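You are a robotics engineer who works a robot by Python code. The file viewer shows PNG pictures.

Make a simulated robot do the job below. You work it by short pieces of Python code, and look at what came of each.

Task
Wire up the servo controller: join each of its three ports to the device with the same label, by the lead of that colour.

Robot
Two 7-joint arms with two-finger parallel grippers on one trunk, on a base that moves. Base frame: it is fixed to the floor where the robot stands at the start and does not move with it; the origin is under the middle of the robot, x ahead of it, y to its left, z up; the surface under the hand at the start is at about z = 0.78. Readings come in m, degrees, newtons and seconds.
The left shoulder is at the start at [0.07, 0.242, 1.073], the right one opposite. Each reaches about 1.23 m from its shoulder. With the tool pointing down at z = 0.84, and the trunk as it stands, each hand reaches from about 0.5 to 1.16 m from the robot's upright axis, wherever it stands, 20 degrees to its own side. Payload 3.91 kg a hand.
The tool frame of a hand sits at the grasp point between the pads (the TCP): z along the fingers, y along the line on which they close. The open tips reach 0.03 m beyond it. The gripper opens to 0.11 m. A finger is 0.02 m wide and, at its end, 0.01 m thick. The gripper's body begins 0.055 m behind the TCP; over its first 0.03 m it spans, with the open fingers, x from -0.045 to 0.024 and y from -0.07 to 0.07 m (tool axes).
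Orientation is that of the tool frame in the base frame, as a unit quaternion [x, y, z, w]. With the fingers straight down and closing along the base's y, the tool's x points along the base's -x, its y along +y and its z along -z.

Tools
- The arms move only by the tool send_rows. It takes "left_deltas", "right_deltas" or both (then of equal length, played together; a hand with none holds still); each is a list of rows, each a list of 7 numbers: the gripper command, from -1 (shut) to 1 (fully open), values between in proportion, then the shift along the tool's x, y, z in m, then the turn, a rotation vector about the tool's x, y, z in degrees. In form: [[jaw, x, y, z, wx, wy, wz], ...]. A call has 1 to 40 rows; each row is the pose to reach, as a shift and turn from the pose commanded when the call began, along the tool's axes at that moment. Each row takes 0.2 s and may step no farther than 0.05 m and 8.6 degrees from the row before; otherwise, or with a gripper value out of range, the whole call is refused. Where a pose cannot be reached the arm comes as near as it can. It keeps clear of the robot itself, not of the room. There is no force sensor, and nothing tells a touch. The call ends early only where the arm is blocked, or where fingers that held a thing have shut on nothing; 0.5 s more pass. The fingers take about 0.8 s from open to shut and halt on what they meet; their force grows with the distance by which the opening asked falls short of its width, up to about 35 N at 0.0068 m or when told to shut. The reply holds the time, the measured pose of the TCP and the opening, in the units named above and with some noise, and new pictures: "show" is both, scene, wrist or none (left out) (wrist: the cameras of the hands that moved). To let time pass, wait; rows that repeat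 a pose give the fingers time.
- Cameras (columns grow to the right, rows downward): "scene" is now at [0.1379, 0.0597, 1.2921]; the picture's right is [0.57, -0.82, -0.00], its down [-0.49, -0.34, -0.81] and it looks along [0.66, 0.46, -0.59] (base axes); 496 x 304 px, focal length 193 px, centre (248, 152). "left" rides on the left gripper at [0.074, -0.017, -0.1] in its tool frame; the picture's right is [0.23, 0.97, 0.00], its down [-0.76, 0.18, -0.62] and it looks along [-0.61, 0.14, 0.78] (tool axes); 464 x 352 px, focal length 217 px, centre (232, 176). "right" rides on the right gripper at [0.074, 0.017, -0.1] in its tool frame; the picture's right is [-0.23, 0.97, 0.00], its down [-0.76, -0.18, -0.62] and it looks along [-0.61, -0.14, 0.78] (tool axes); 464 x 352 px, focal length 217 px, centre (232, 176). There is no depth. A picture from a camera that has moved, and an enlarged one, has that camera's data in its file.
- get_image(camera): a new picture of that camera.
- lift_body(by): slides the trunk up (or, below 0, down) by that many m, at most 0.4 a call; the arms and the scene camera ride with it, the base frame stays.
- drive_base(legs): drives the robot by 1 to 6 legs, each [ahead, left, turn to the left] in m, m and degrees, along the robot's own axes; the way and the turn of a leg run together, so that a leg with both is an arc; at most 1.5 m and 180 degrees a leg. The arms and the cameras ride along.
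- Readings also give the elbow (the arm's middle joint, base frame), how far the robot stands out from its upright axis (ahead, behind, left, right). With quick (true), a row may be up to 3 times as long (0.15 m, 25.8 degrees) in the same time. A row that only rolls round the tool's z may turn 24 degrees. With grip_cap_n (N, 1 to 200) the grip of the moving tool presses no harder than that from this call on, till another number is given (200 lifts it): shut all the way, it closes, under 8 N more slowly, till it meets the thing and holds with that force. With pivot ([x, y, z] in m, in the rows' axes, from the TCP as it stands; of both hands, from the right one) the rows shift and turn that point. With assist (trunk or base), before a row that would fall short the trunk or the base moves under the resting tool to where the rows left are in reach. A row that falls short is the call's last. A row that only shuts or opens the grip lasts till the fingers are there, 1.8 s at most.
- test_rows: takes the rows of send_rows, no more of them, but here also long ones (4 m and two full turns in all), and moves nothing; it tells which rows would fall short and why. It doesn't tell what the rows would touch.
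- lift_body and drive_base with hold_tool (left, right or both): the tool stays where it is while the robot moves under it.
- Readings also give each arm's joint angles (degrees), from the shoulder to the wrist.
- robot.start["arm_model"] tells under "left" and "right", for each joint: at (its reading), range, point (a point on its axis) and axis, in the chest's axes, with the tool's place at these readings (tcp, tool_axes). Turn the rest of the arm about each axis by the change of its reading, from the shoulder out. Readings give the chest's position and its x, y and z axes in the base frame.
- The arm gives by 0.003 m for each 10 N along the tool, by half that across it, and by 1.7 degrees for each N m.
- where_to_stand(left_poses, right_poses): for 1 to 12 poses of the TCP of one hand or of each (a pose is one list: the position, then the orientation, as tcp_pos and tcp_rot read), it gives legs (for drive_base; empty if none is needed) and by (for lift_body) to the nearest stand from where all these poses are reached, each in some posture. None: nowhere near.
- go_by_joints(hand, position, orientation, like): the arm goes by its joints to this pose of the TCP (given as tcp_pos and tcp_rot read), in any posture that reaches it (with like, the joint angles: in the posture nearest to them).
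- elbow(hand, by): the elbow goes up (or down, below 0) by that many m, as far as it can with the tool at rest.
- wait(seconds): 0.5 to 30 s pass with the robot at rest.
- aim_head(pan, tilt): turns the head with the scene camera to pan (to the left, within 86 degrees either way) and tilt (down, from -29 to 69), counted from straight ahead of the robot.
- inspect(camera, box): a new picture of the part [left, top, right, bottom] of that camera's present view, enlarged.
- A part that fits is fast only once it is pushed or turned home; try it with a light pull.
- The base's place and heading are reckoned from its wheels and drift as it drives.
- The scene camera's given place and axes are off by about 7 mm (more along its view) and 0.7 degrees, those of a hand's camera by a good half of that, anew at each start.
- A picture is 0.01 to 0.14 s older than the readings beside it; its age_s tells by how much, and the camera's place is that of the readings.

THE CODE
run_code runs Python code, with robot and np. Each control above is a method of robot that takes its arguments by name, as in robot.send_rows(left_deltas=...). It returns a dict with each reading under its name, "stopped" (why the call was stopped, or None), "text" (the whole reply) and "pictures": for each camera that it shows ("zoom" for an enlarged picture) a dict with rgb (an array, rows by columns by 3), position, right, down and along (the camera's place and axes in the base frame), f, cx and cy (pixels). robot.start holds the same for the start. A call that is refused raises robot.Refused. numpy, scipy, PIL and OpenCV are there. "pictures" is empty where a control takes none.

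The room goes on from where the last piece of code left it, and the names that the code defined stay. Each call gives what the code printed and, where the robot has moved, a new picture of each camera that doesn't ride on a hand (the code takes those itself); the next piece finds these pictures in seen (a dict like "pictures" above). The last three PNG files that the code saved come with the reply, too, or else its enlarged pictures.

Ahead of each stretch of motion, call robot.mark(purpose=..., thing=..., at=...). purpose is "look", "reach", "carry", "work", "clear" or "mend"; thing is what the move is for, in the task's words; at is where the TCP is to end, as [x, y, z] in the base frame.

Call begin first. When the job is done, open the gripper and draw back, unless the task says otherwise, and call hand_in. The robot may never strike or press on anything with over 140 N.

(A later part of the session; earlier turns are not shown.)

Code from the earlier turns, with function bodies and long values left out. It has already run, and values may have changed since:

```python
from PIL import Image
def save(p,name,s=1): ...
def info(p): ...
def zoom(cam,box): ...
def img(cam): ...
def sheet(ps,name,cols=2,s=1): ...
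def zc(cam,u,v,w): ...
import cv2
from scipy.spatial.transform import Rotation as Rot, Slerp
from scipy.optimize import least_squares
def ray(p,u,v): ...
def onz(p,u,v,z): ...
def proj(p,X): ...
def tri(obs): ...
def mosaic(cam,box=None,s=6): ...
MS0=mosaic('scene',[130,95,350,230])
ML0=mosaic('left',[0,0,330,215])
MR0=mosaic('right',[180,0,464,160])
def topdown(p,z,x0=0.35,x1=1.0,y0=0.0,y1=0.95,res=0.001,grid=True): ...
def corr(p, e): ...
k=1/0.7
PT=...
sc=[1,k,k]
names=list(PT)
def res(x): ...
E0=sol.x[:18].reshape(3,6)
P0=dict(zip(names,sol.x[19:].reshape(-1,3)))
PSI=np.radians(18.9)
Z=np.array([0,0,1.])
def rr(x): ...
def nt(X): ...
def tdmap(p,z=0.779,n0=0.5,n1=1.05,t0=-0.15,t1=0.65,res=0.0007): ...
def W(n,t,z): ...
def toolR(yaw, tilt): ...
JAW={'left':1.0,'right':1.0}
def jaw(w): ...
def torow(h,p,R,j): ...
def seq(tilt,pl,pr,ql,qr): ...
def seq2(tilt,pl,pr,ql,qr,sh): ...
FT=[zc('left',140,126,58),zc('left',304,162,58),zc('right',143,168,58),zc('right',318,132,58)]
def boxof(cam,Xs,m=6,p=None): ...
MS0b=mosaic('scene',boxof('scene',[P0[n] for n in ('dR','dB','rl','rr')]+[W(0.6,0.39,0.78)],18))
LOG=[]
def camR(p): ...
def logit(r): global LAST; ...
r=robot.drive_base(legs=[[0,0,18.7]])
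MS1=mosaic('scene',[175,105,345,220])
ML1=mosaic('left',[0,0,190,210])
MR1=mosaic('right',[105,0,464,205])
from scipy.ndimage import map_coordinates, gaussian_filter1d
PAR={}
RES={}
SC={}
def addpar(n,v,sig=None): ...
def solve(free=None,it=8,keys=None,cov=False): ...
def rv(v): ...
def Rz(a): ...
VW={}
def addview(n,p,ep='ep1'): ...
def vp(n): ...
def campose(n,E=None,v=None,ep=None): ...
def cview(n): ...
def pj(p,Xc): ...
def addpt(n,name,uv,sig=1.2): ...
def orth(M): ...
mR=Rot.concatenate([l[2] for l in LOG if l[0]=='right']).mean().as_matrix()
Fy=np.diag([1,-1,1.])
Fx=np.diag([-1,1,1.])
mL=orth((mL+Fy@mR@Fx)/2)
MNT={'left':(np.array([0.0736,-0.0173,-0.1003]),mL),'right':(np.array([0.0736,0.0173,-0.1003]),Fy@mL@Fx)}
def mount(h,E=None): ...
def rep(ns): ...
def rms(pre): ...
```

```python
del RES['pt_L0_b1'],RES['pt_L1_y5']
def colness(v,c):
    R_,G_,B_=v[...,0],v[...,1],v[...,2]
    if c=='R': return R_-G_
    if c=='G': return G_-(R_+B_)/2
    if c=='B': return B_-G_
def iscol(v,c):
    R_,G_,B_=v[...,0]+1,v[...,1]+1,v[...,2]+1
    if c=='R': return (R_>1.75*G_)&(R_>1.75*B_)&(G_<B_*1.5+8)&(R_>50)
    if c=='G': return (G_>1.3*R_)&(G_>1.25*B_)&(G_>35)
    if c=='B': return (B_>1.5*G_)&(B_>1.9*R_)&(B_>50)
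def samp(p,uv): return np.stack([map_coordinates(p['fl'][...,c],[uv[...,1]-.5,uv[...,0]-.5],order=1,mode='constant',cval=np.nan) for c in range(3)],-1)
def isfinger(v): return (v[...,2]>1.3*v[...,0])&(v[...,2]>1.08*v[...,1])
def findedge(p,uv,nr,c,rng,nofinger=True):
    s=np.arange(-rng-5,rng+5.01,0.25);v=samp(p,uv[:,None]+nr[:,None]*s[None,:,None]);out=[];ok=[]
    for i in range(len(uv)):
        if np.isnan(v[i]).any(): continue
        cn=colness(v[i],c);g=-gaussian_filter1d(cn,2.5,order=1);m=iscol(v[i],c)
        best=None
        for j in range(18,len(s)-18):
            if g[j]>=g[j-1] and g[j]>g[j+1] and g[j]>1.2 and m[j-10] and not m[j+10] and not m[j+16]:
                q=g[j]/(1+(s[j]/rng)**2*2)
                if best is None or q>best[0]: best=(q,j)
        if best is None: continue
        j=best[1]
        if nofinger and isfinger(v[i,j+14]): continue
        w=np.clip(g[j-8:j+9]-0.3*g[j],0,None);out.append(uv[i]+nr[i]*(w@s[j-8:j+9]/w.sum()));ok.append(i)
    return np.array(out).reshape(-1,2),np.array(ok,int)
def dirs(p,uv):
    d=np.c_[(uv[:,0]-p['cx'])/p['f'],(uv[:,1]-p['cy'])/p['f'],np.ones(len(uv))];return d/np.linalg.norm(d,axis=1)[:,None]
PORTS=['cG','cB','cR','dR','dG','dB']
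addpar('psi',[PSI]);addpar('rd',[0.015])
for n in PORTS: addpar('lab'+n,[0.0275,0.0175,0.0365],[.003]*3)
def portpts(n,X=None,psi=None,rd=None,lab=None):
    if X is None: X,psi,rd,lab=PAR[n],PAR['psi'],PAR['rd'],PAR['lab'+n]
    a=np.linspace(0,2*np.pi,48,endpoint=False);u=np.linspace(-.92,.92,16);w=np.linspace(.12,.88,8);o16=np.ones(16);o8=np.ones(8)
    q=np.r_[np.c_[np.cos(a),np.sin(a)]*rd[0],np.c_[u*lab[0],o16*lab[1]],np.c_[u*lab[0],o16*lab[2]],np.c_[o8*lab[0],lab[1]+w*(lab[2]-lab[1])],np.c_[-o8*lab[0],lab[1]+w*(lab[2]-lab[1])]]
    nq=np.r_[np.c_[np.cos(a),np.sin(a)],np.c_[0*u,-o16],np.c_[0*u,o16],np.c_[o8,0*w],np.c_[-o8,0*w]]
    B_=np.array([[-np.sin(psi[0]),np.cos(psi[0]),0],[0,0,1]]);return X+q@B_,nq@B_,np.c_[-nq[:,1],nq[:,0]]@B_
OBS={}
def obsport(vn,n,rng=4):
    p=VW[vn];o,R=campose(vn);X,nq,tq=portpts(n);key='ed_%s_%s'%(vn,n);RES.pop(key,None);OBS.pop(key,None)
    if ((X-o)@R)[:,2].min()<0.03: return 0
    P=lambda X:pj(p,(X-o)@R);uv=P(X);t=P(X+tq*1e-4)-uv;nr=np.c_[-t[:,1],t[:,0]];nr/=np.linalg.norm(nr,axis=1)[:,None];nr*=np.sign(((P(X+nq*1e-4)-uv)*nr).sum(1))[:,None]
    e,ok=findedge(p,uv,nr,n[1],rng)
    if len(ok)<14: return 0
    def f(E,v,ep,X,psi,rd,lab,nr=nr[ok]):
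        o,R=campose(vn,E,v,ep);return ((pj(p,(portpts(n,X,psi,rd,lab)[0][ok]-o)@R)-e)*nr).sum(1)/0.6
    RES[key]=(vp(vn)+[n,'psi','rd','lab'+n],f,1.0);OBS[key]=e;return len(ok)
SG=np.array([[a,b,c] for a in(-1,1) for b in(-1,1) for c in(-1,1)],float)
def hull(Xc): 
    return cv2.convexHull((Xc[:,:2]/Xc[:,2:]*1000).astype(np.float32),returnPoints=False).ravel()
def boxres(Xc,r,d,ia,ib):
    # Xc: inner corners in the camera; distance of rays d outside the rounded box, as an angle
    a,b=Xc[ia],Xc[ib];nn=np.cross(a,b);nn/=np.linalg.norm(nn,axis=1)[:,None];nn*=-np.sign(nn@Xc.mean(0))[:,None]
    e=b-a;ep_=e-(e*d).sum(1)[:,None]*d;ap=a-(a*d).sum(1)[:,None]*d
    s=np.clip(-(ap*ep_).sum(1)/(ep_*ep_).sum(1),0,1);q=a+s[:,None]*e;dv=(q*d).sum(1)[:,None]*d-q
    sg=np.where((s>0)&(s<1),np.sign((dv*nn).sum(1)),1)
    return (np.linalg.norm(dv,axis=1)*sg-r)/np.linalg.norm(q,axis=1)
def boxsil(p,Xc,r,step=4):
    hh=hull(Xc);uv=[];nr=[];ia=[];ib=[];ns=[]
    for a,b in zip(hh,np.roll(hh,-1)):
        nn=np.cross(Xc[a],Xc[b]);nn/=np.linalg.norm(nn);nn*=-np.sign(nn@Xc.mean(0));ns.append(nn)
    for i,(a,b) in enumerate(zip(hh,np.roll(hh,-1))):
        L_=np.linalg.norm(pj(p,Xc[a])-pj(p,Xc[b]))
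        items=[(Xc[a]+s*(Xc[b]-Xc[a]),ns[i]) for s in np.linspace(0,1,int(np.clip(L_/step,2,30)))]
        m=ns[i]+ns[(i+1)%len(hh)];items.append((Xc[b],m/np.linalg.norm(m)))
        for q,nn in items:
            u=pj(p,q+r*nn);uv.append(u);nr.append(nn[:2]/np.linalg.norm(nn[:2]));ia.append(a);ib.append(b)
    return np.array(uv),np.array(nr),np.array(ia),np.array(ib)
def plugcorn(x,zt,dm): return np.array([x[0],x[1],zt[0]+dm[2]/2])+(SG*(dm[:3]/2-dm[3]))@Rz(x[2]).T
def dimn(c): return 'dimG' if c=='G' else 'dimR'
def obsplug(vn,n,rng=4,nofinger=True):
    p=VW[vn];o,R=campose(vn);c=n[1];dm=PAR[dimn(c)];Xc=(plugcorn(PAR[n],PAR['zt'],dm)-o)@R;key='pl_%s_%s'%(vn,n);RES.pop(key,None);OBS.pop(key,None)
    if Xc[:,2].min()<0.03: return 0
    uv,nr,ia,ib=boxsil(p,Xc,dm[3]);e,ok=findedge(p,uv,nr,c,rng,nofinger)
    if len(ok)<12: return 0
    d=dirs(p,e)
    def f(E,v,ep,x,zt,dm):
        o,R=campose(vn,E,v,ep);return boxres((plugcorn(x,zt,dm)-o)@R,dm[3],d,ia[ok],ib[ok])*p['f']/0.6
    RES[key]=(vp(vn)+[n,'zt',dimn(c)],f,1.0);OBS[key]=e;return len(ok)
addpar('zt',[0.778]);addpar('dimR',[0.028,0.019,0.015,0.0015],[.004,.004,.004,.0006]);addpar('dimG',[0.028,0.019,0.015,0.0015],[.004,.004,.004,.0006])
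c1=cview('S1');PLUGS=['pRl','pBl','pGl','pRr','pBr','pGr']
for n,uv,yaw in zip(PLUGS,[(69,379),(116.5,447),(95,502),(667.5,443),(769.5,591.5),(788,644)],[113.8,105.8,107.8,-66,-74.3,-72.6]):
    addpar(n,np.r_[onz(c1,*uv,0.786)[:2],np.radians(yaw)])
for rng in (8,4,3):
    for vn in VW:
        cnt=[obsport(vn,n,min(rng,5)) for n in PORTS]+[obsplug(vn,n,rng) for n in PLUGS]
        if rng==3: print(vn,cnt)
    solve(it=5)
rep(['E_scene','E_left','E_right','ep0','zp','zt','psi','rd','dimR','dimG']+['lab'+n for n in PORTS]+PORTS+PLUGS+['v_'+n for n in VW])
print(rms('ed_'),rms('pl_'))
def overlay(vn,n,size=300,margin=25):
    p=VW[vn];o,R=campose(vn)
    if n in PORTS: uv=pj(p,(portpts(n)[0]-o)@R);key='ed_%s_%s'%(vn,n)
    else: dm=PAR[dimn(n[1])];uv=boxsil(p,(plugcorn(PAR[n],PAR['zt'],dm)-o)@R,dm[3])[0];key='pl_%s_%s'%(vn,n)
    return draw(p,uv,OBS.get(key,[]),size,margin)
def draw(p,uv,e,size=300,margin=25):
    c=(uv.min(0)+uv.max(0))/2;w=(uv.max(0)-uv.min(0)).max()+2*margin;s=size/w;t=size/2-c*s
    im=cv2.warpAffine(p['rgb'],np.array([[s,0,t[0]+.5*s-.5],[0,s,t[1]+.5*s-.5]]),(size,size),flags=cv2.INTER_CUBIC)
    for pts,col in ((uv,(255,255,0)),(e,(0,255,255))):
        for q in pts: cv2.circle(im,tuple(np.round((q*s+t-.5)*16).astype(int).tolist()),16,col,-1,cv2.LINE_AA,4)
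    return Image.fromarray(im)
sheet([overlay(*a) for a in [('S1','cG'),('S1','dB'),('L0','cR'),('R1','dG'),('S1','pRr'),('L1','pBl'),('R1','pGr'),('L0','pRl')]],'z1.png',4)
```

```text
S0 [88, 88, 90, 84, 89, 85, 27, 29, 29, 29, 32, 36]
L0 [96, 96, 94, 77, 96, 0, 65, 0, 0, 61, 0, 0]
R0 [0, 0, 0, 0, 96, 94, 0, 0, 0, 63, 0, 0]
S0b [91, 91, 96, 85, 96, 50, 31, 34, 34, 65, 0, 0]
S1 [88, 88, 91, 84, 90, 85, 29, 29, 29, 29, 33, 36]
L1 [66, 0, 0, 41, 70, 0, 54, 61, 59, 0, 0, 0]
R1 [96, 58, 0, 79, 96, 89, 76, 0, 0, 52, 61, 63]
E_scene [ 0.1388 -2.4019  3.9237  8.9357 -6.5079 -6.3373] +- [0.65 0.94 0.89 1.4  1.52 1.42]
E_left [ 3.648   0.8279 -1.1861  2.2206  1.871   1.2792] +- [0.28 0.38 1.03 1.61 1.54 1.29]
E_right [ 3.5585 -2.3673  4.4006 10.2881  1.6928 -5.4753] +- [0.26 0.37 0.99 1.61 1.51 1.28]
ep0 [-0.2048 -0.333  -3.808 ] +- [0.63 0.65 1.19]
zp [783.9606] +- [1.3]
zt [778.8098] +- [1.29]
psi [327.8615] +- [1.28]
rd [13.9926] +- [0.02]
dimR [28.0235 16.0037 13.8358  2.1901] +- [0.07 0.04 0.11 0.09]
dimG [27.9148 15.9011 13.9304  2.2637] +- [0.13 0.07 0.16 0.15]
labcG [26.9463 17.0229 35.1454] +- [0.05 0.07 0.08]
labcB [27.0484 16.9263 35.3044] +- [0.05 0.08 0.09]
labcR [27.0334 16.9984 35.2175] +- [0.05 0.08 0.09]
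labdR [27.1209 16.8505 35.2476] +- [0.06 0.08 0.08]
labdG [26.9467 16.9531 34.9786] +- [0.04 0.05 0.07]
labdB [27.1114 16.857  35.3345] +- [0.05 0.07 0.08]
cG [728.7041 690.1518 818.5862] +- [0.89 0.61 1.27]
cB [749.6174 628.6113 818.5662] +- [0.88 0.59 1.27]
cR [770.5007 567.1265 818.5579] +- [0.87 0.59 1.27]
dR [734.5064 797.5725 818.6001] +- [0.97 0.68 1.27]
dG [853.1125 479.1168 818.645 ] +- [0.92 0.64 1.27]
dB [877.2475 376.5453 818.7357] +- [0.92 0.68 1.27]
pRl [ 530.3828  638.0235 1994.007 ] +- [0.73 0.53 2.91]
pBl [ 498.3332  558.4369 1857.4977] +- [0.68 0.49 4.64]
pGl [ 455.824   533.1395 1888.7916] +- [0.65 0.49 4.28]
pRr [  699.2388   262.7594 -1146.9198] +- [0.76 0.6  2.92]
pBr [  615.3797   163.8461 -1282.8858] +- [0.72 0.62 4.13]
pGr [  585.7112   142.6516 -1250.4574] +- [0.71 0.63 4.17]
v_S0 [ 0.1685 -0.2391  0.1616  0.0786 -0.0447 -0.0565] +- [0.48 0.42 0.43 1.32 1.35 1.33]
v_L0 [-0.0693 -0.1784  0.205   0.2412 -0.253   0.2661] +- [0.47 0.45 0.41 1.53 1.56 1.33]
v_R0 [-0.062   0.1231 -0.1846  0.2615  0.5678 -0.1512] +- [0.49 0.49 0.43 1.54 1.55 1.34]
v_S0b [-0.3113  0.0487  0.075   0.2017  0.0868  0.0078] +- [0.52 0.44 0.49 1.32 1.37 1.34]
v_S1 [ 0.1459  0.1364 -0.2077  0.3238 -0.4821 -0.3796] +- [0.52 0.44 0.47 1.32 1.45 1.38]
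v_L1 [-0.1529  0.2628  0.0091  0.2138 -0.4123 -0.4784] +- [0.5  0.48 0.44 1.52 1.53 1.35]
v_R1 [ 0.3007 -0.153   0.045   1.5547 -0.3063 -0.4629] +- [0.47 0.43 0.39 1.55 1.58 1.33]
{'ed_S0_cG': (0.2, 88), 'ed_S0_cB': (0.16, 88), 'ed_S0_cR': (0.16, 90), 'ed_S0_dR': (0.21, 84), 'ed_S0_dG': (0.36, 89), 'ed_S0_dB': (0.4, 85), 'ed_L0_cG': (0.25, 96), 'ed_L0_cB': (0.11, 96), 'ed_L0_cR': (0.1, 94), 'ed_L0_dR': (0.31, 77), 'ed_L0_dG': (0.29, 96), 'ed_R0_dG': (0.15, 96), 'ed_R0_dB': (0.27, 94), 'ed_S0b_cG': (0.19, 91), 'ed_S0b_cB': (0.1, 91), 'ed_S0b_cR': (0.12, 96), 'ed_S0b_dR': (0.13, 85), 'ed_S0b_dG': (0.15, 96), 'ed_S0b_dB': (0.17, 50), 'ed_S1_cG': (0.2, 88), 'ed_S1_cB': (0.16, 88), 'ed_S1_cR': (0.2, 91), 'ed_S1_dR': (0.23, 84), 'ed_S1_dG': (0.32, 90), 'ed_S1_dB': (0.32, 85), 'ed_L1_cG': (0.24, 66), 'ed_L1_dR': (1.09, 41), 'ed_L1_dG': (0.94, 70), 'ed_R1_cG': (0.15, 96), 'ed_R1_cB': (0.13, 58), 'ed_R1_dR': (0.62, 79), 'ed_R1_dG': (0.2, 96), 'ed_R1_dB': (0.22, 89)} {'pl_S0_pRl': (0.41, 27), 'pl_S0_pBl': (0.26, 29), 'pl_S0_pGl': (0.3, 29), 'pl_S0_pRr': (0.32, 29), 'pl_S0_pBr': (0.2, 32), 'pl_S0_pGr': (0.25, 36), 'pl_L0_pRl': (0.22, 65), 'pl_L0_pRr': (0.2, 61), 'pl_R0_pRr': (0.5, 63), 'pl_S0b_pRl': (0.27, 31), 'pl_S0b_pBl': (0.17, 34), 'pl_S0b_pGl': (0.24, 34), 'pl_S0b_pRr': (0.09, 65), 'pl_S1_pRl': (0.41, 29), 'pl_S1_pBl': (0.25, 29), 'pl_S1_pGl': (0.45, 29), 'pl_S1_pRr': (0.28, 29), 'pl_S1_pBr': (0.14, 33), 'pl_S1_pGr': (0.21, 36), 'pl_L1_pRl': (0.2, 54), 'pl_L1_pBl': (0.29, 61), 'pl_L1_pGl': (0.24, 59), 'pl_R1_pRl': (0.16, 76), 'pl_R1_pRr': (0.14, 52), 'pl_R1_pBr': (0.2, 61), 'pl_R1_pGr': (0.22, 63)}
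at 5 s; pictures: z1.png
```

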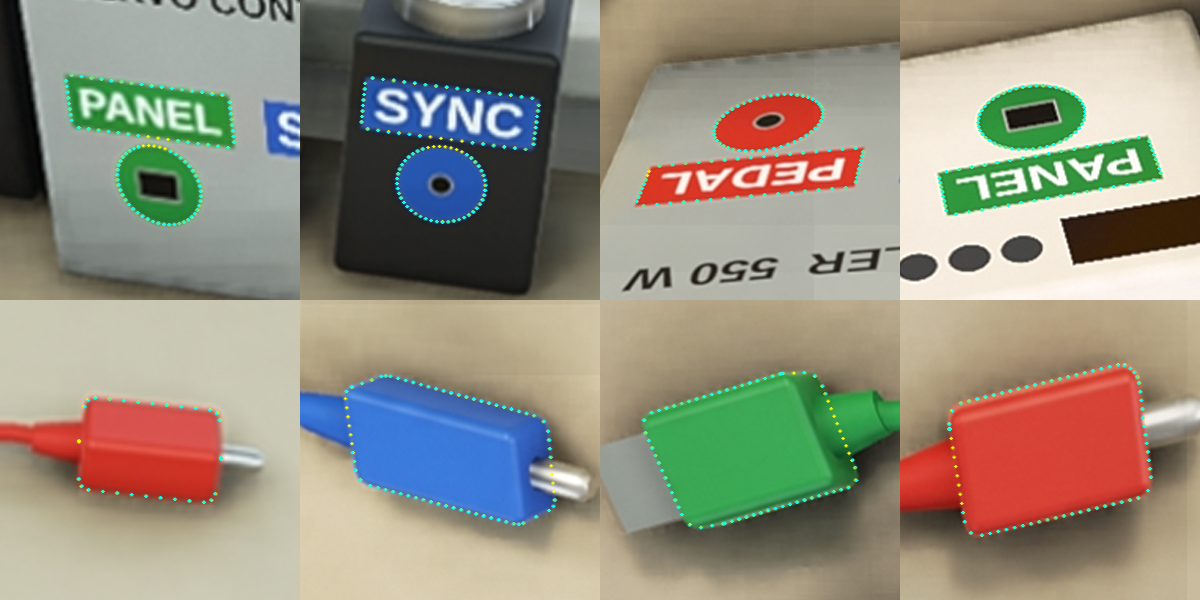

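```python
from scipy.interpolate import PchipInterpolator
def pose(h): return np.array(LAST[h+'_tcp_pos']),Rot.from_quat(LAST[h+'_tcp_rot'])
def plan(paths,ref=None,v=0.04,w=7.5,nmin=2,hold=0):
    ref=ref or {};K={};segs=[]
    for h,wp in paths.items():
        p0,R0_=ref.get(h) or pose(h);rows=[[JAW[h],0,0,0,0,0,0]];Rs=[R0_]
        for p,R,j in wp:
            rows.append([rows[-1][0] if j is None else j]+R0_.inv().apply(p-p0).tolist()+(R0_.inv()*R).as_rotvec(degrees=True).tolist());Rs.append(R)
        K[h]=np.array(rows)
        segs.append([max(np.linalg.norm(K[h][i+1,1:4]-K[h][i,1:4])/v,np.degrees((Rs[i].inv()*Rs[i+1]).magnitude())/w,0.05) for i in range(len(wp))])
    s=np.r_[0,np.cumsum(np.max(segs,0))]
    for n in range(max(nmin,int(np.ceil(s[-1]))),41):
        i=np.arange(n);sp=np.minimum(1,np.minimum((i+1)/3,(n-i)/3.5));u=np.cumsum(sp)/sp.sum()*s[-1];out={};ok=True
        for h in K:
            r=PchipInterpolator(s,K[h])(np.r_[0,u]);Rr=Rot.from_rotvec(r[:,4:],degrees=True)
            if np.linalg.norm(np.diff(r[:,1:4],axis=0),axis=1).max()>min(v*1.2,0.049) or np.degrees((Rr[:-1].inv()*Rr[1:]).magnitude()).max()>min(w*1.12,8.45): ok=False
            r[:,0]=np.clip(r[:,0],-1,1);out[h+'_deltas']=r[1:].tolist()+[r[-1].tolist()]*hold
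        if ok: return out
    raise Exception('too long')
def send(rows,**kw):
    r=robot.send_rows(**rows,**kw)
    for k_ in rows: JAW[k_[:-7]]=rows[k_][-1][0]
    logit(r);print('rows',len(list(rows.values())[0]),'stopped',r['stopped'],'t',r['time'])
    for h in ('left','right'): print(h,'ntz',nt(pose(h)[0]),'w',r[h+'_width'],r[h+'_joint angles'],'elb',r[h+'_elbow'])
    return r
def diff(a,b): return np.round(nt(a[0]-b[0])*1000,2),np.round(nt((a[1]*b[1].inv()).as_rotvec(degrees=True)),2)
def grasp(n,tilt,clear=0.002,a0=0.0015):
    x=PAR[n];R=toolR(np.degrees(x[2]),tilt);ax=np.array([np.cos(x[2]),np.sin(x[2]),0])
    e=np.array([x[0],x[1],PAR['zt'][0]+clear+0.01*np.sin(np.radians(tilt))])+a0*ax
    return e-R.apply([0,0,0.03]),R
PSI=PAR['psi'][0];Y=np.degrees(PSI);N=np.array([np.cos(PSI),np.sin(PSI),0]);T=np.array([-N[1],N[0],0])
for n in PORTS: print(n,nt(PAR[n]))
print('tip len',np.linalg.norm(PAR['rl'][:2]-PAR['pRl'][:2])-.014,np.linalg.norm(PAR['rr'][:2]-PAR['pRr'][:2])-.014)
gl,gr=grasp('pRl',35),grasp('pRr',30)
tg={'left':(gl[0]+0.05*Z,gl[1]),'right':(gr[0]+0.05*Z,gr[1])}
rows=plan({h:[(*tg[h],jaw(0.036))] for h in tg})
t=robot.test_rows(**rows)['text'];print(t)
if t.startswith('every'):
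    robot.mark(purpose='reach',thing='both plugs of the red lead',at=gl[0].tolist())
    send(rows)
    for h in tg: print(diff(pose(h),tg[h]))
    for l in LOG[-2:]: print(l[0],l[1],l[2].as_rotvec(degrees=True))
    sheet([img('left'),img('right')],'z1.png',s=1.3);save(zoom('scene',[130,50,380,230]),'z2.png',2)
```

```text
cG [0.9121 0.4187 0.8186]
cB [0.9121 0.3537 0.8186]
cR [0.9121 0.2888 0.8186]
dR [0.9522 0.5186 0.8186]
dG [0.962  0.1789 0.8186]
dB [0.9518 0.074  0.8187]
tip len 0.008931200154108884 0.00894317598308081
every row is in reach
rows 15 stopped None t 9.7
left ntz [0.7101 0.4164 0.8615] w 0.0348 [-49.7, 138.7, 29.3, 112.2, 89.7, -82.3, 152.1] elb [0.203, 0.6856, 1.3196]
right ntz [0.7459 0.037  0.8637] w 0.0352 [103.9, 12.4, -111.2, 95.3, -86.6, 99.5, -16.6] elb [0.6651, -0.1223, 1.1891]
(array([ 1.04, -1.2 ,  0.38]), array([-0.11, -0.32, -0.13]))
(array([ 0.62, -0.07,  1.91]), array([ 0.11,  0.09, -0.24]))
left [ 0.0736 -0.016  -0.1026] [-32.5837 -25.777   73.7804]
right [ 0.0741  0.0175 -0.1002] [-27.3987 -34.4051  98.74  ]
at 10 s; pictures: scene, z1.png, z2.png
```

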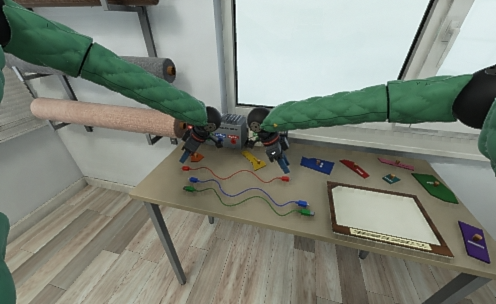

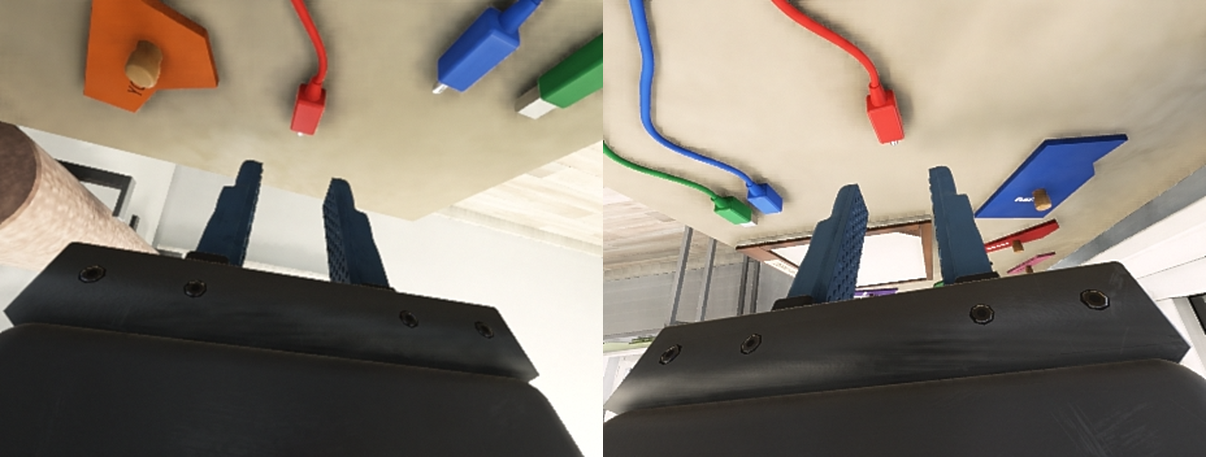

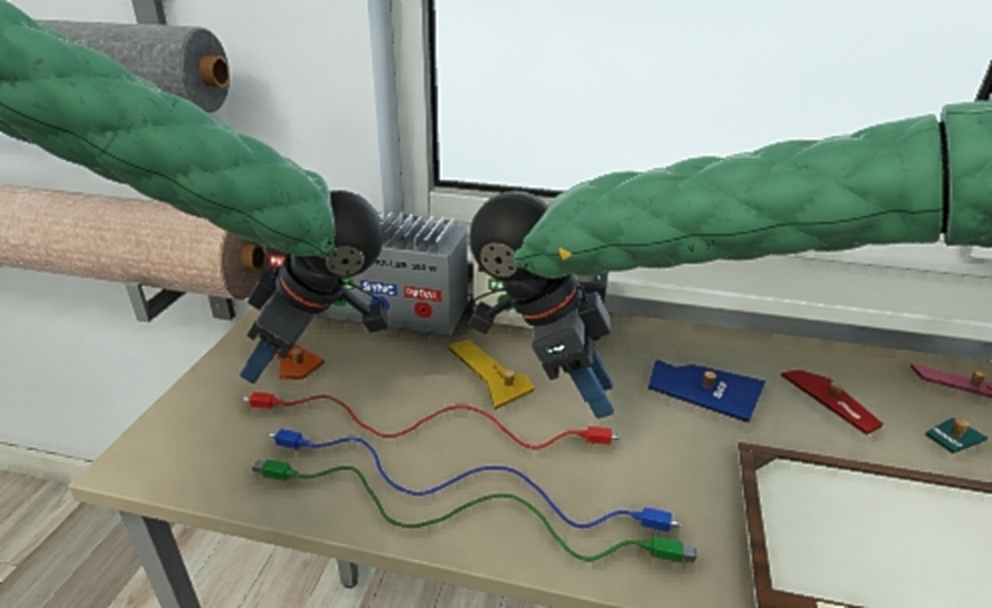

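```python
def snap(h,name,box=None):
    if box is None: box=[0,0,464,200]
    addview(name,mosaic(h,box))
    if h!='scene': VW[name]['tool']=pose(h);VW[name]['w']=LAST[h+'_width']
def align(vn,ports=(),plugs=(),rngs=(22,10,4,3)):
    for rng in rngs:
        cnt=[obsport(vn,n,rng) for n in ports]+[obsplug(vn,n,rng) for n in plugs]
        solve(free=['v_'+vn],it=15)
    print(vn,cnt,PAR['v_'+vn]*1000)
snap('left','L2',[190,0,464,190]);snap('right','R2',[60,40,300,200])
align('L2',plugs=PLUGS[:3]);align('R2',plugs=PLUGS[3:]);solve(it=4)
rep(['E_left','E_right','zt','dimR','dimG','v_L2','v_R2','tip']);print(rms('pl_L2'),rms('pl_R2'))
def vtool(vn):
    o,R=campose(vn);mo,mR_=mount(VW[vn]['cam']);Rt=R@mR_.T;return o-Rt@mo,Rot.from_matrix(Rt)
def tipimg(vn,w=None,size=500):
    p=VW[vn];o,R=mount(p['cam']);tp=PAR['tip'];w=w or p['w']
    X=np.array([[x*tp[0],y*(w/2+tp[2]),tp[1]] for x in (1,-1) for y in (1,-1)]);return draw(p,pj(p,(X-o)@R),[],size,40)
for h,vn in (('left','L2'),('right','R2')): print(h,diff(vtool(vn),pose(h)))
sheet([tipimg('L2'),tipimg('R2'),overlay('L2','pRl',500),overlay('R2','pRr',500)],'z1.png')
```

```text
L2 [124, 134, 89] [-1.2418 -1.2235 -1.7202  4.7338  1.8385  0.9393]
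R2 [122, 97, 96] [ 0.7524 -0.7311 -0.613   3.6285 -1.4725 -4.2134]
E_left [ 3.6965  1.0486 -2.8779  1.7136  1.8109  1.0518] +- [0.24 0.32 0.45 1.35 1.28 1.13]
E_right [ 3.4901 -2.013   2.7704 10.68    2.384  -6.0723] +- [0.22 0.32 0.45 1.39 1.26 1.14]
zt [780.6264] +- [0.58]
dimR [27.9313 15.947  13.9332  2.0666] +- [0.04 0.03 0.04 0.05]
dimG [27.8514 15.8907 13.846   1.9793] +- [0.08 0.06 0.06 0.09]
v_L2 [-0.1066 -0.384  -0.3201  0.1946 -1.139   0.6509] +- [0.39 0.42 0.46 1.53 1.39 1.24]
v_R2 [-0.2476  0.1187 -0.2811  0.1926  0.3649 -1.0874] +- [0.4  0.41 0.45 1.56 1.36 1.23]
tip [ 9.7221 29.8482  0.552 ] +- [0.09 0.38 0.17]
{'pl_L2_pRl': (0.3, 124), 'pl_L2_pBl': (0.21, 134), 'pl_L2_pGl': (0.33, 89)} {'pl_R2_pRr': (0.18, 122), 'pl_R2_pBr': (0.38, 97), 'pl_R2_pGr': (0.46, 96)}
left (array([-0.89, -1.87,  1.5 ]), array([-0.08,  0.06, -0.01]))
right (array([ 0.06,  0.78, -0.55]), array([0.19, 0.02, 0.1 ]))
at 10 s; pictures: z1.png
```

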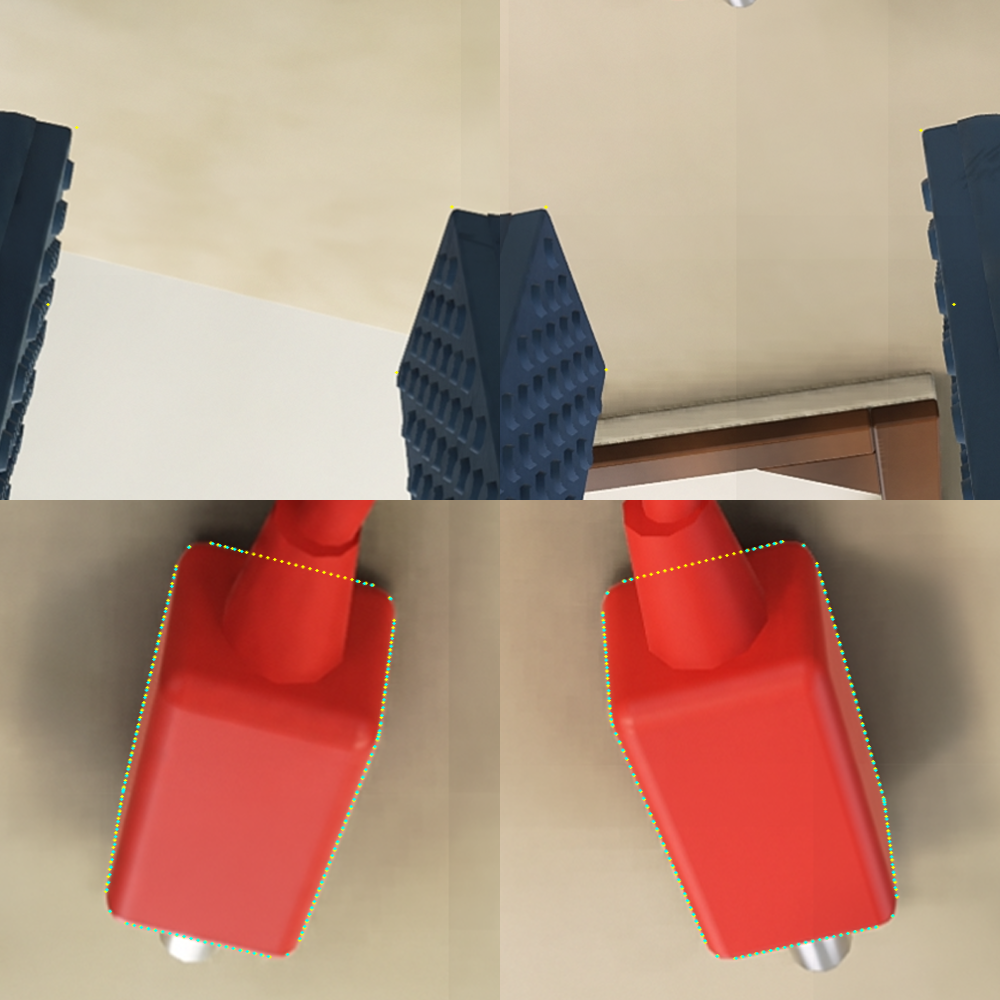

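```python
def cpose(h):
    p=img(h);Rt=camR(p).as_matrix()@MNT[h][1].T;return p['position']-Rt@MNT[h][0],Rot.from_matrix(Rt)
tg={'left':grasp('pRl',35),'right':grasp('pRr',30)}
rows=plan({h:[(*tg[h],jaw(0.028))] for h in tg},ref={'left':vtool('L2'),'right':vtool('R2')},v=0.015)
send(rows)
BOX={'left':[185,85,262,200],'right':[188,85,265,200]}
snap('left','L3',BOX['left']);snap('right','R3',BOX['right'])
align('L3',plugs=['pRl']);align('R3',plugs=['pRr'])
for h,vn in (('left','L3'),('right','R3')): print(h,'vis-tg',diff(vtool(vn),tg[h]),'cam-tg',diff(cpose(h),tg[h]),'read-tg',diff(pose(h),tg[h]))
sheet([overlay('L3','pRl',500),overlay('R3','pRr',500),zc('scene',188,162,50),zc('scene',286,172,50)],'z1.png')
```

```text
rows 5 stopped None t 11.3
left ntz [0.7069 0.4185 0.8132] w 0.0288 [-53.7, 139.5, 28.2, 111.7, 87.2, -79.7, 154.6] elb [0.2244, 0.687, 1.2997]
right ntz [0.7436 0.0372 0.814 ] w 0.0292 [101.1, 11.6, -113.0, 94.8, -89.3, 97.6, -15.2] elb [0.6692, -0.1132, 1.1622]
L3 [78] [ 0.4063  0.4926 -0.4452 -0.5231  0.0416 -0.4781]
R3 [101] [ 0.1408  0.3338 -1.4703  0.1225  2.5115 -0.3167]
left vis-tg (array([-2.1 ,  0.02,  1.54]), array([ 0.23,  0.03, -0.04])) cam-tg (array([-1.7 ,  0.41,  0.93]), array([ 0.2 ,  0.04, -0.06])) read-tg (array([-1.2 ,  0.72,  0.26]), array([ 0.28,  0.13, -0.02]))
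right vis-tg (array([-0.22,  0.1 ,  1.63]), array([-0.24, -0.43,  0.04])) cam-tg (array([-0.69, -1.09,  0.75]), array([-0.23, -0.39, -0.1 ])) read-tg (array([-1.07, -0.23,  0.39]), array([-0.32, -0.31,  0.06]))
at 11 s; pictures: scene, z1.png
```

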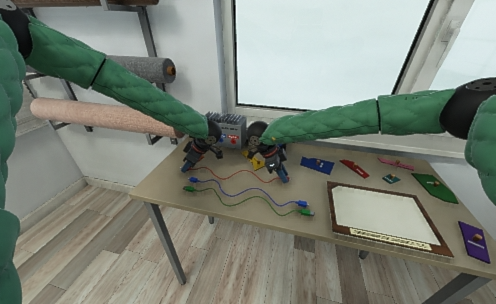

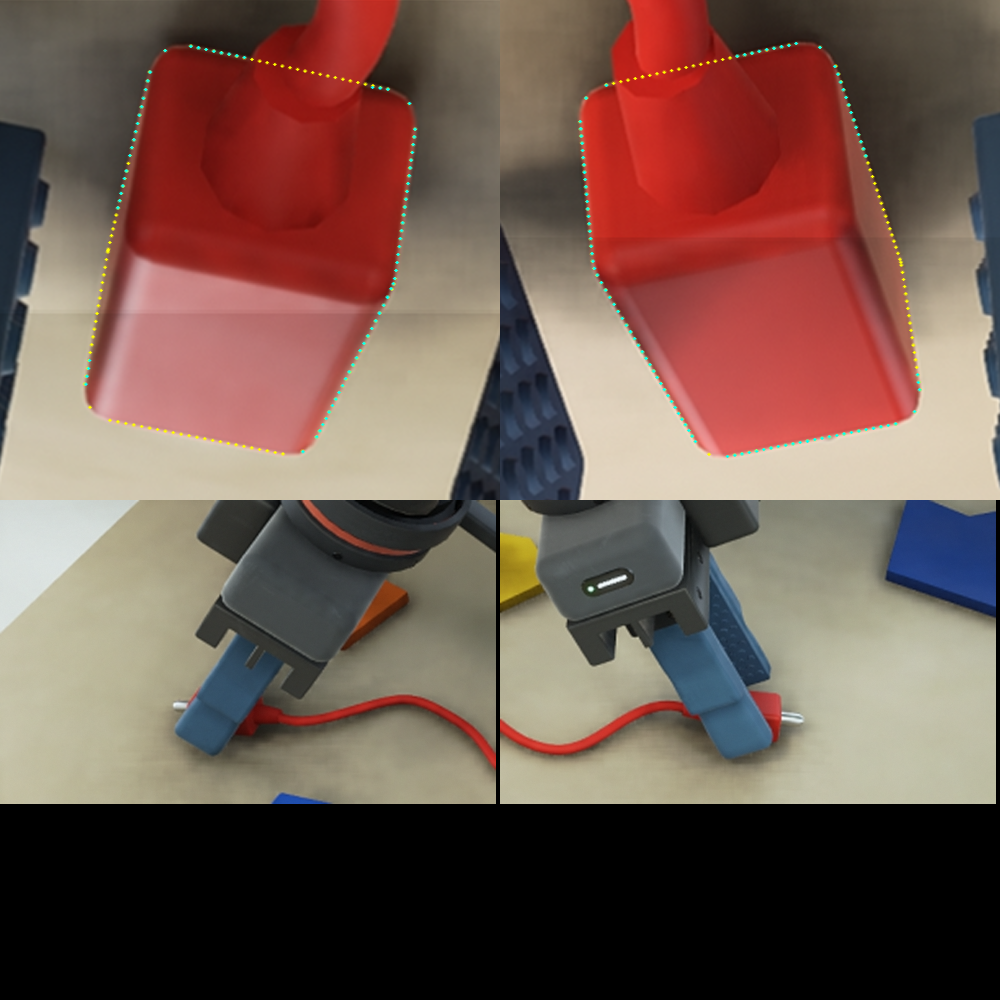

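```python
def iscol(v,c):
    R_,G_,B_=v[...,0]+1,v[...,1]+1,v[...,2]+1
    if c=='R': return (R_>1.33*G_)&(R_>1.33*B_)&((G_-B_)<0.45*(R_-G_))&(R_>40)
    if c=='G': return (G_>1.15*R_)&(G_>1.1*B_)&(G_>30)
    if c=='B': return (B_>1.5*G_)&(B_>1.9*R_)&(B_>50)
align('L3',plugs=['pRl'],rngs=(4,3));align('R3',plugs=['pRr'],rngs=(4,3));solve(it=3)
rep(['E_left','E_right','zt','dimR','rd','v_L3','v_R3','tip'])
tg={'left':grasp('pRl',35),'right':grasp('pRr',30)}
for h,vn in (('left','L3'),('right','R3')): print(h,'vis-tg',diff(vtool(vn),tg[h]))
rows=plan({h:[(*tg[h],None)] for h in tg},ref={'left':vtool('L3'),'right':vtool('R3')},nmin=1)
for k_ in rows: rows[k_]=[rows[k_][-1],[-1]+rows[k_][-1][1:]]
send(rows)
snap('left','L4',BOX['left']);snap('right','R4',BOX['right'])
for h in tg: print(h,'cam-tg',diff(cpose(h),tg[h]),'read-tg',diff(pose(h),tg[h]))
sheet([overlay('L4','pRl',500),overlay('R4','pRr',500),zc('scene',188,162,30),zc('scene',286,172,30)],'z1.png')
```

```text
L3 [122] [ 0.4132  0.674  -0.3766  0.8553 -0.0574 -0.1033]
R3 [125] [ 0.2784  0.1981 -1.4469 -0.7401  1.5362 -0.7196]
E_left [ 3.7888  1.1883 -3.0933  2.1595  1.3665  1.1249] +- [0.22 0.31 0.37 1.25 1.2  1.07]
E_right [ 3.4813 -1.9869  2.4979 10.3682  2.4476 -6.0305] +- [0.21 0.3  0.36 1.31 1.18 1.08]
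zt [780.4273] +- [0.46]
dimR [27.9508 15.9556 13.9473  2.0693] +- [0.04 0.02 0.04 0.04]
rd [13.9933] +- [0.01]
v_L3 [ 0.3154  0.4053 -0.2564  0.7296  0.194   0.0209] +- [0.35 0.37 0.39 1.62 1.53 1.68]
v_R3 [ 0.2676  0.1054 -0.8991 -0.7127  0.9266 -0.6028] +- [0.35 0.36 0.37 1.7  1.58 1.67]
tip [ 9.7351 29.7869  0.6218] +- [0.09 0.38 0.15]
left vis-tg (array([-2.08,  0.17,  1.46]), array([ 0.15,  0.04, -0.03]))
right vis-tg (array([-0.2 , -0.04,  1.5 ]), array([-0.28, -0.38, -0.01]))
rows 2 stopped None t 12.0
left ntz [0.7097 0.4179 0.8107] w 0.0148 [-54.0, 139.7, 28.4, 111.2, 87.4, -79.5, 154.3] elb [0.2267, 0.6863, 1.2964]
right ntz [0.7446 0.0368 0.8136] w 0.0149 [100.8, 11.8, -112.9, 94.7, -89.0, 97.5, -15.5] elb [0.6694, -0.114, 1.1621]
left cam-tg (array([ 1.8 , -0.49, -1.06]), array([ 0.11,  0.18, -0.  ])) read-tg (array([ 1.52,  0.22, -2.04]), array([ 0.29,  0.18, -0.16]))
right cam-tg (array([-1.31, -0.02, -1.25]), array([ 0.1 ,  0.28, -0.1 ])) read-tg (array([ 0.04, -0.35,  0.19]), array([ 0.13,  0.43, -0.13]))
at 12 s; pictures: scene, z1.png
```

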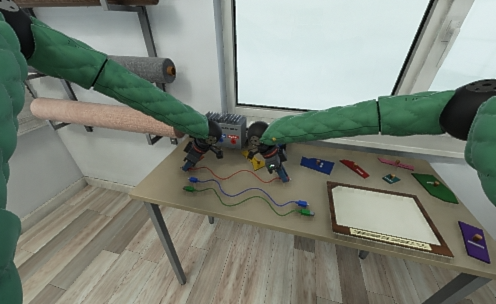

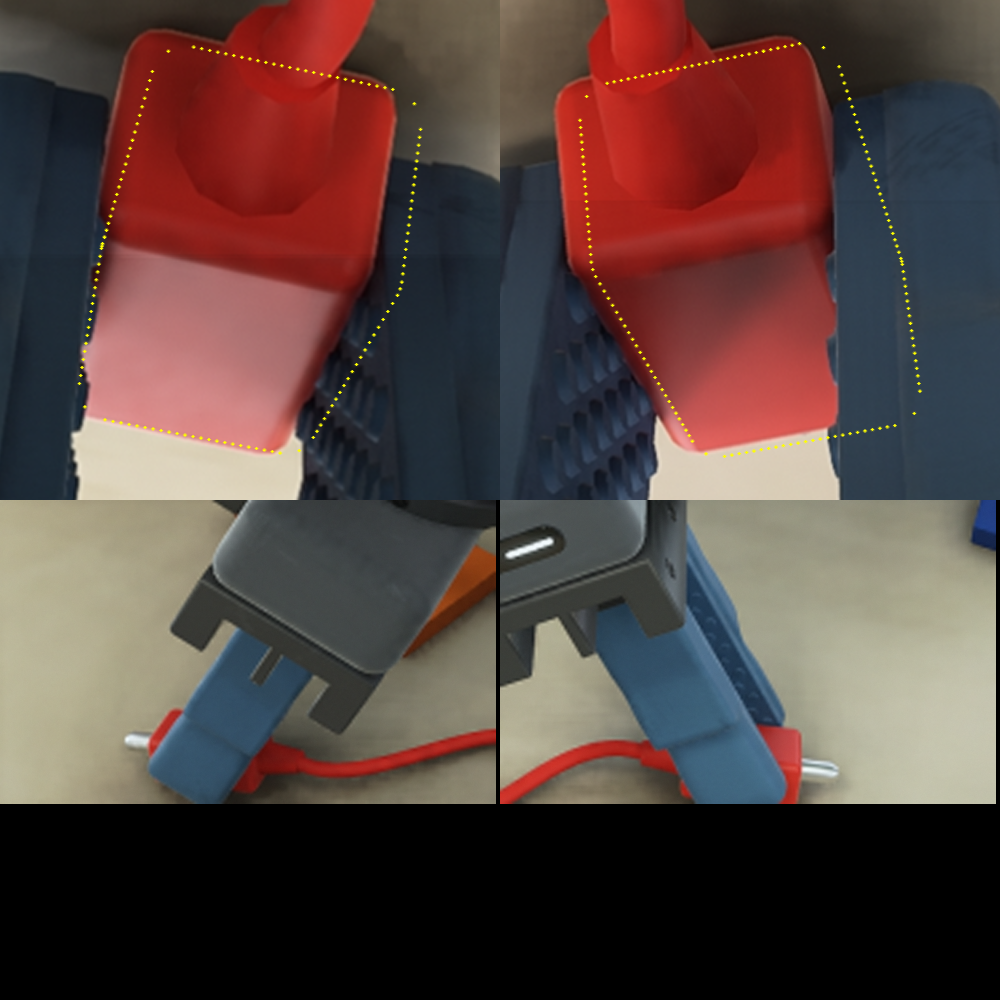

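```python
HELD={}
def sethold(h,n,tilt,clear=0.002,a0=0.0015):
    g=grasp(n,tilt,clear,a0);x=PAR[n];c=g[1].inv().apply(np.array([x[0],x[1],PAR['zt'][0]+0.007])-g[0]);Rp=g[1].inv().as_matrix()@Rz(x[2])
    HELD[h]=dict(c=c,R=Rp,col=n[1],x=np.zeros(6),tilt=tilt)
def heldpose(h,x=None):
    H=HELD[h];x=H['x'] if x is None else x
    return H['c']+H['R']@x[:3],H['R']@rv(x[3:])
def fithold(vn,rngs=(14,6,4,3),loose=1):
    p=VW[vn];h=p['cam'];H=HELD[h];o,R=mount(h);dm=PAR[dimn(H['col'])];x=H['x'].copy()
    def corn(x): c,Rp=heldpose(h,x);return (c+(SG*(dm[:3]/2-dm[3]))@Rp.T-o)@R
    sig=np.r_[.001,.0004,.0008,np.radians([.6,1.5,.5])]*loose
    for rng in rngs:
        Xc=corn(x);uv,nr,ia,ib=boxsil(p,Xc,dm[3]);d=dirs(p,uv)
        a=Xc[ia];e_=Xc[ib]-a;ep_=e_-(e_*d).sum(1)[:,None]*d;ap=a-(a*d).sum(1)[:,None]*d;s=np.clip(-(ap*ep_).sum(1)/(ep_*ep_).sum(1),0,1);dist=((a+s[:,None]*e_)*d).sum(1)
        Q=o+(d@R.T)[:,None]*(dist[:,None]-np.linspace(0.003,0.06,40))[...,None]
        occ=((np.abs(Q[...,1])>np.where(Q[...,1]*o[1]>0,0.0068,0.0078))&(np.abs(Q[...,0])<0.011)&(Q[...,2]<0.031)).any(1)
        kp=np.where(~occ)[0];e,ok=findedge(p,uv[kp],nr[kp],H['col'],rng,False);ok=kp[ok];dd=dirs(p,e)
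        f=lambda x:np.r_[boxres(corn(x),dm[3],dd,ia[ok],ib[ok])*p['f']/0.7,x/sig]
        s_=least_squares(f,x,x_scale=sig,loss='soft_l1' if rng>4 else 'cauchy',f_scale=1.0);x=s_.x
    H['x']=x;sd=np.sqrt(np.diag(np.linalg.inv(s_.jac.T@s_.jac+1e-3*np.eye(6))))
    print(vn,'held',np.round(x[:3]*1000,2),np.round(np.degrees(x[3:]),2),'sd',np.round(sd[:3]*1000,2),np.round(np.degrees(sd[3:]),2),len(ok),'med',np.round(np.median(np.abs(s_.fun[:-6])),2))
    return draw(p,boxsil(p,corn(x),dm[3])[0],e,500)
sethold('left','pRl',35);sethold('right','pRr',30)
sheet([fithold('L4'),fithold('R4')],'z1.png')
def rect(vn,n,half=0.016,size=320):
    c=cview(vn);u=np.linspace(half,-half,size+1)[:-1]-half/size;A_,B_=np.meshgrid(u,u,indexing='ij')
    uv=proj(c,PAR[n]+A_[...,None]*Z+B_[...,None]*T).astype(np.float32)-.5
    o=cv2.remap(c['rgb'],uv[...,0],uv[...,1],cv2.INTER_CUBIC);o[size//2,::4]=255;o[::4,size//2]=255;return Image.fromarray(o)
def rectplug(vn,n,z=0.007,size=320):
    c=cview(vn);x=PAR[n];u=np.linspace(.016,-.016,size);A_,B_=np.meshgrid(u,u,indexing='ij');Rp=Rz(x[2])
    uv=proj(c,np.array([x[0],x[1],PAR['zt'][0]+z])+(A_[...,None]+.014)*Rp[:,0]+B_[...,None]*Rp[:,1]).astype(np.float32)-.5
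    o=cv2.remap(c['rgb'],uv[...,0],uv[...,1],cv2.INTER_CUBIC);o[size//2,::4]=255;o[::4,size//2]=255;return Image.fromarray(o)
sheet([rect('L0','cR'),rect('L0','cG'),rect('S1','cR'),rect('S1','cG'),rectplug('L0','pRl'),rectplug('L2','pBl'),rectplug('L2','pGl',0.0115),rectplug('L1','pGl',0.0115)],'z2.png',4)
```

```text
L4 held [ 0.11 -0.01  1.04] [ 1.6  -2.01  0.42] sd [0.32 0.05 0.16] [0.23 0.23 0.19] 82 med 0.25
R4 held [ 0.19 -0.03  0.51] [-0.41 -0.54 -0.1 ] sd [0.27 0.06 0.16] [0.25 0.26 0.13] 79 med 0.2
at 12 s; pictures: z1.png, z2.png
```

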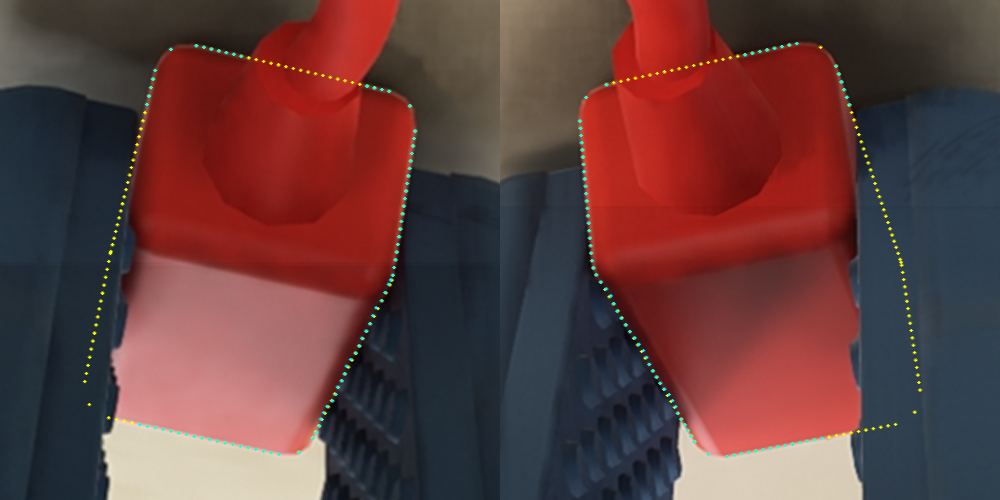

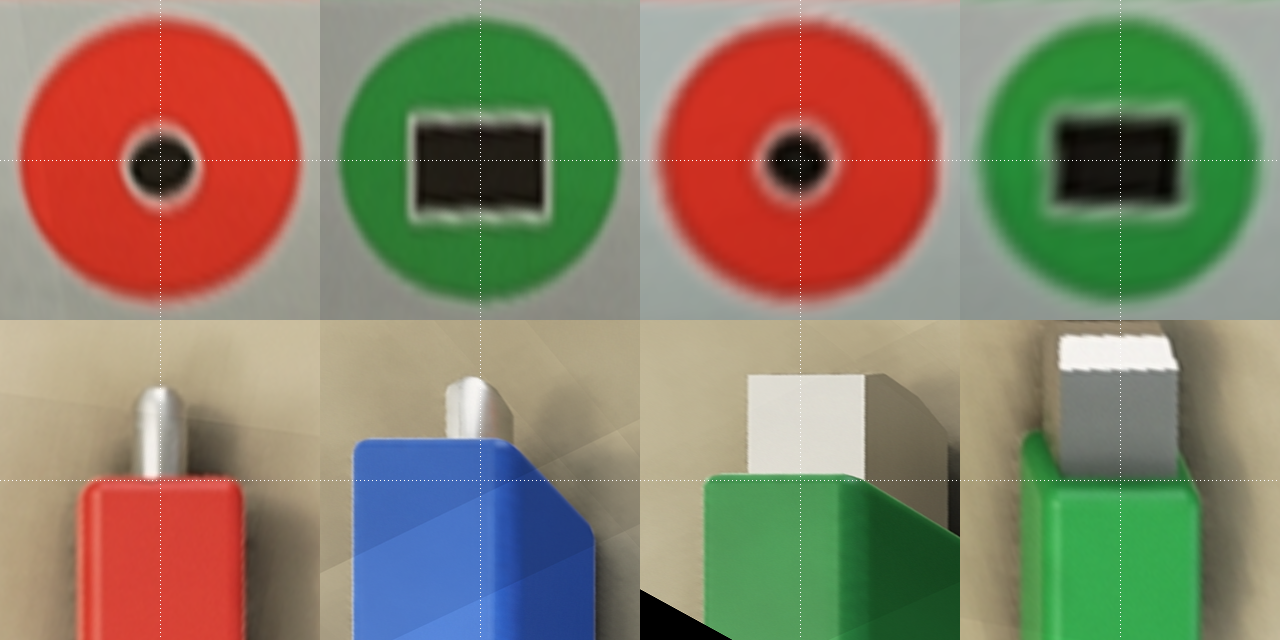

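```python
def toolfor(h,c,yaw,x=None):
    pc,Rp=heldpose(h,x);Rt=Rz(np.radians(yaw))@Rp.T;return np.array(c)-Rt@pc,Rot.from_matrix(Rt)
TIPL={'R':0.009,'B':0.009,'G':0.012}
def pre(h,port,gap,x=None): return toolfor(h,PAR[port]-N*(0.014+TIPL[port[1]]+gap),Y,x)
z6=np.zeros(6)
pl=[(*toolfor('left',W(0.712,0.435,0.835),109,z6),None),(*toolfor('left',W(0.76,0.495,0.91),52,z6),None),(*toolfor('left',W(0.845,0.519,0.885),Y+2,z6),None),(*pre('left','dR',0.02,z6),None)]
pr=[(*toolfor('right',W(0.745,0.03,0.835),-60,z6),None),(*toolfor('right',W(0.745,0.165,0.91),-8,z6),None),(*toolfor('right',W(0.805,0.275,0.885),Y-2,z6),None),(*pre('right','cR',0.02,z6),None)]
rows=plan({'left':pl,'right':pr},ref={h:cpose(h) for h in JAW},v=0.025,w=7)
t=robot.test_rows(**rows)['text'];print(t)
if t.startswith('every'):
    robot.mark(purpose='carry',thing='red lead to the two PEDAL ports',at=pl[-1][0].tolist())
    send(rows)
    sheet([img('left'),img('right')],'z1.png',s=1.3);save(zoom('scene',[150,80,330,220]),'z2.png',2)
```

```text
every row is in reach
rows 22 stopped None t 17.0
left ntz [0.8935 0.5202 0.8451] w 0.0148 [-51.7, 127.4, 26.2, 95.4, 82.8, -28.8, 46.4] elb [0.1303, 0.7401, 1.2593]
right ntz [0.8558 0.2888 0.8455] w 0.0148 [99.4, -3.7, -108.4, 76.7, -108.1, 69.4, -93.1] elb [0.6285, 0.0233, 1.1491]
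at 17 s; pictures: scene, z1.png, z2.png
```

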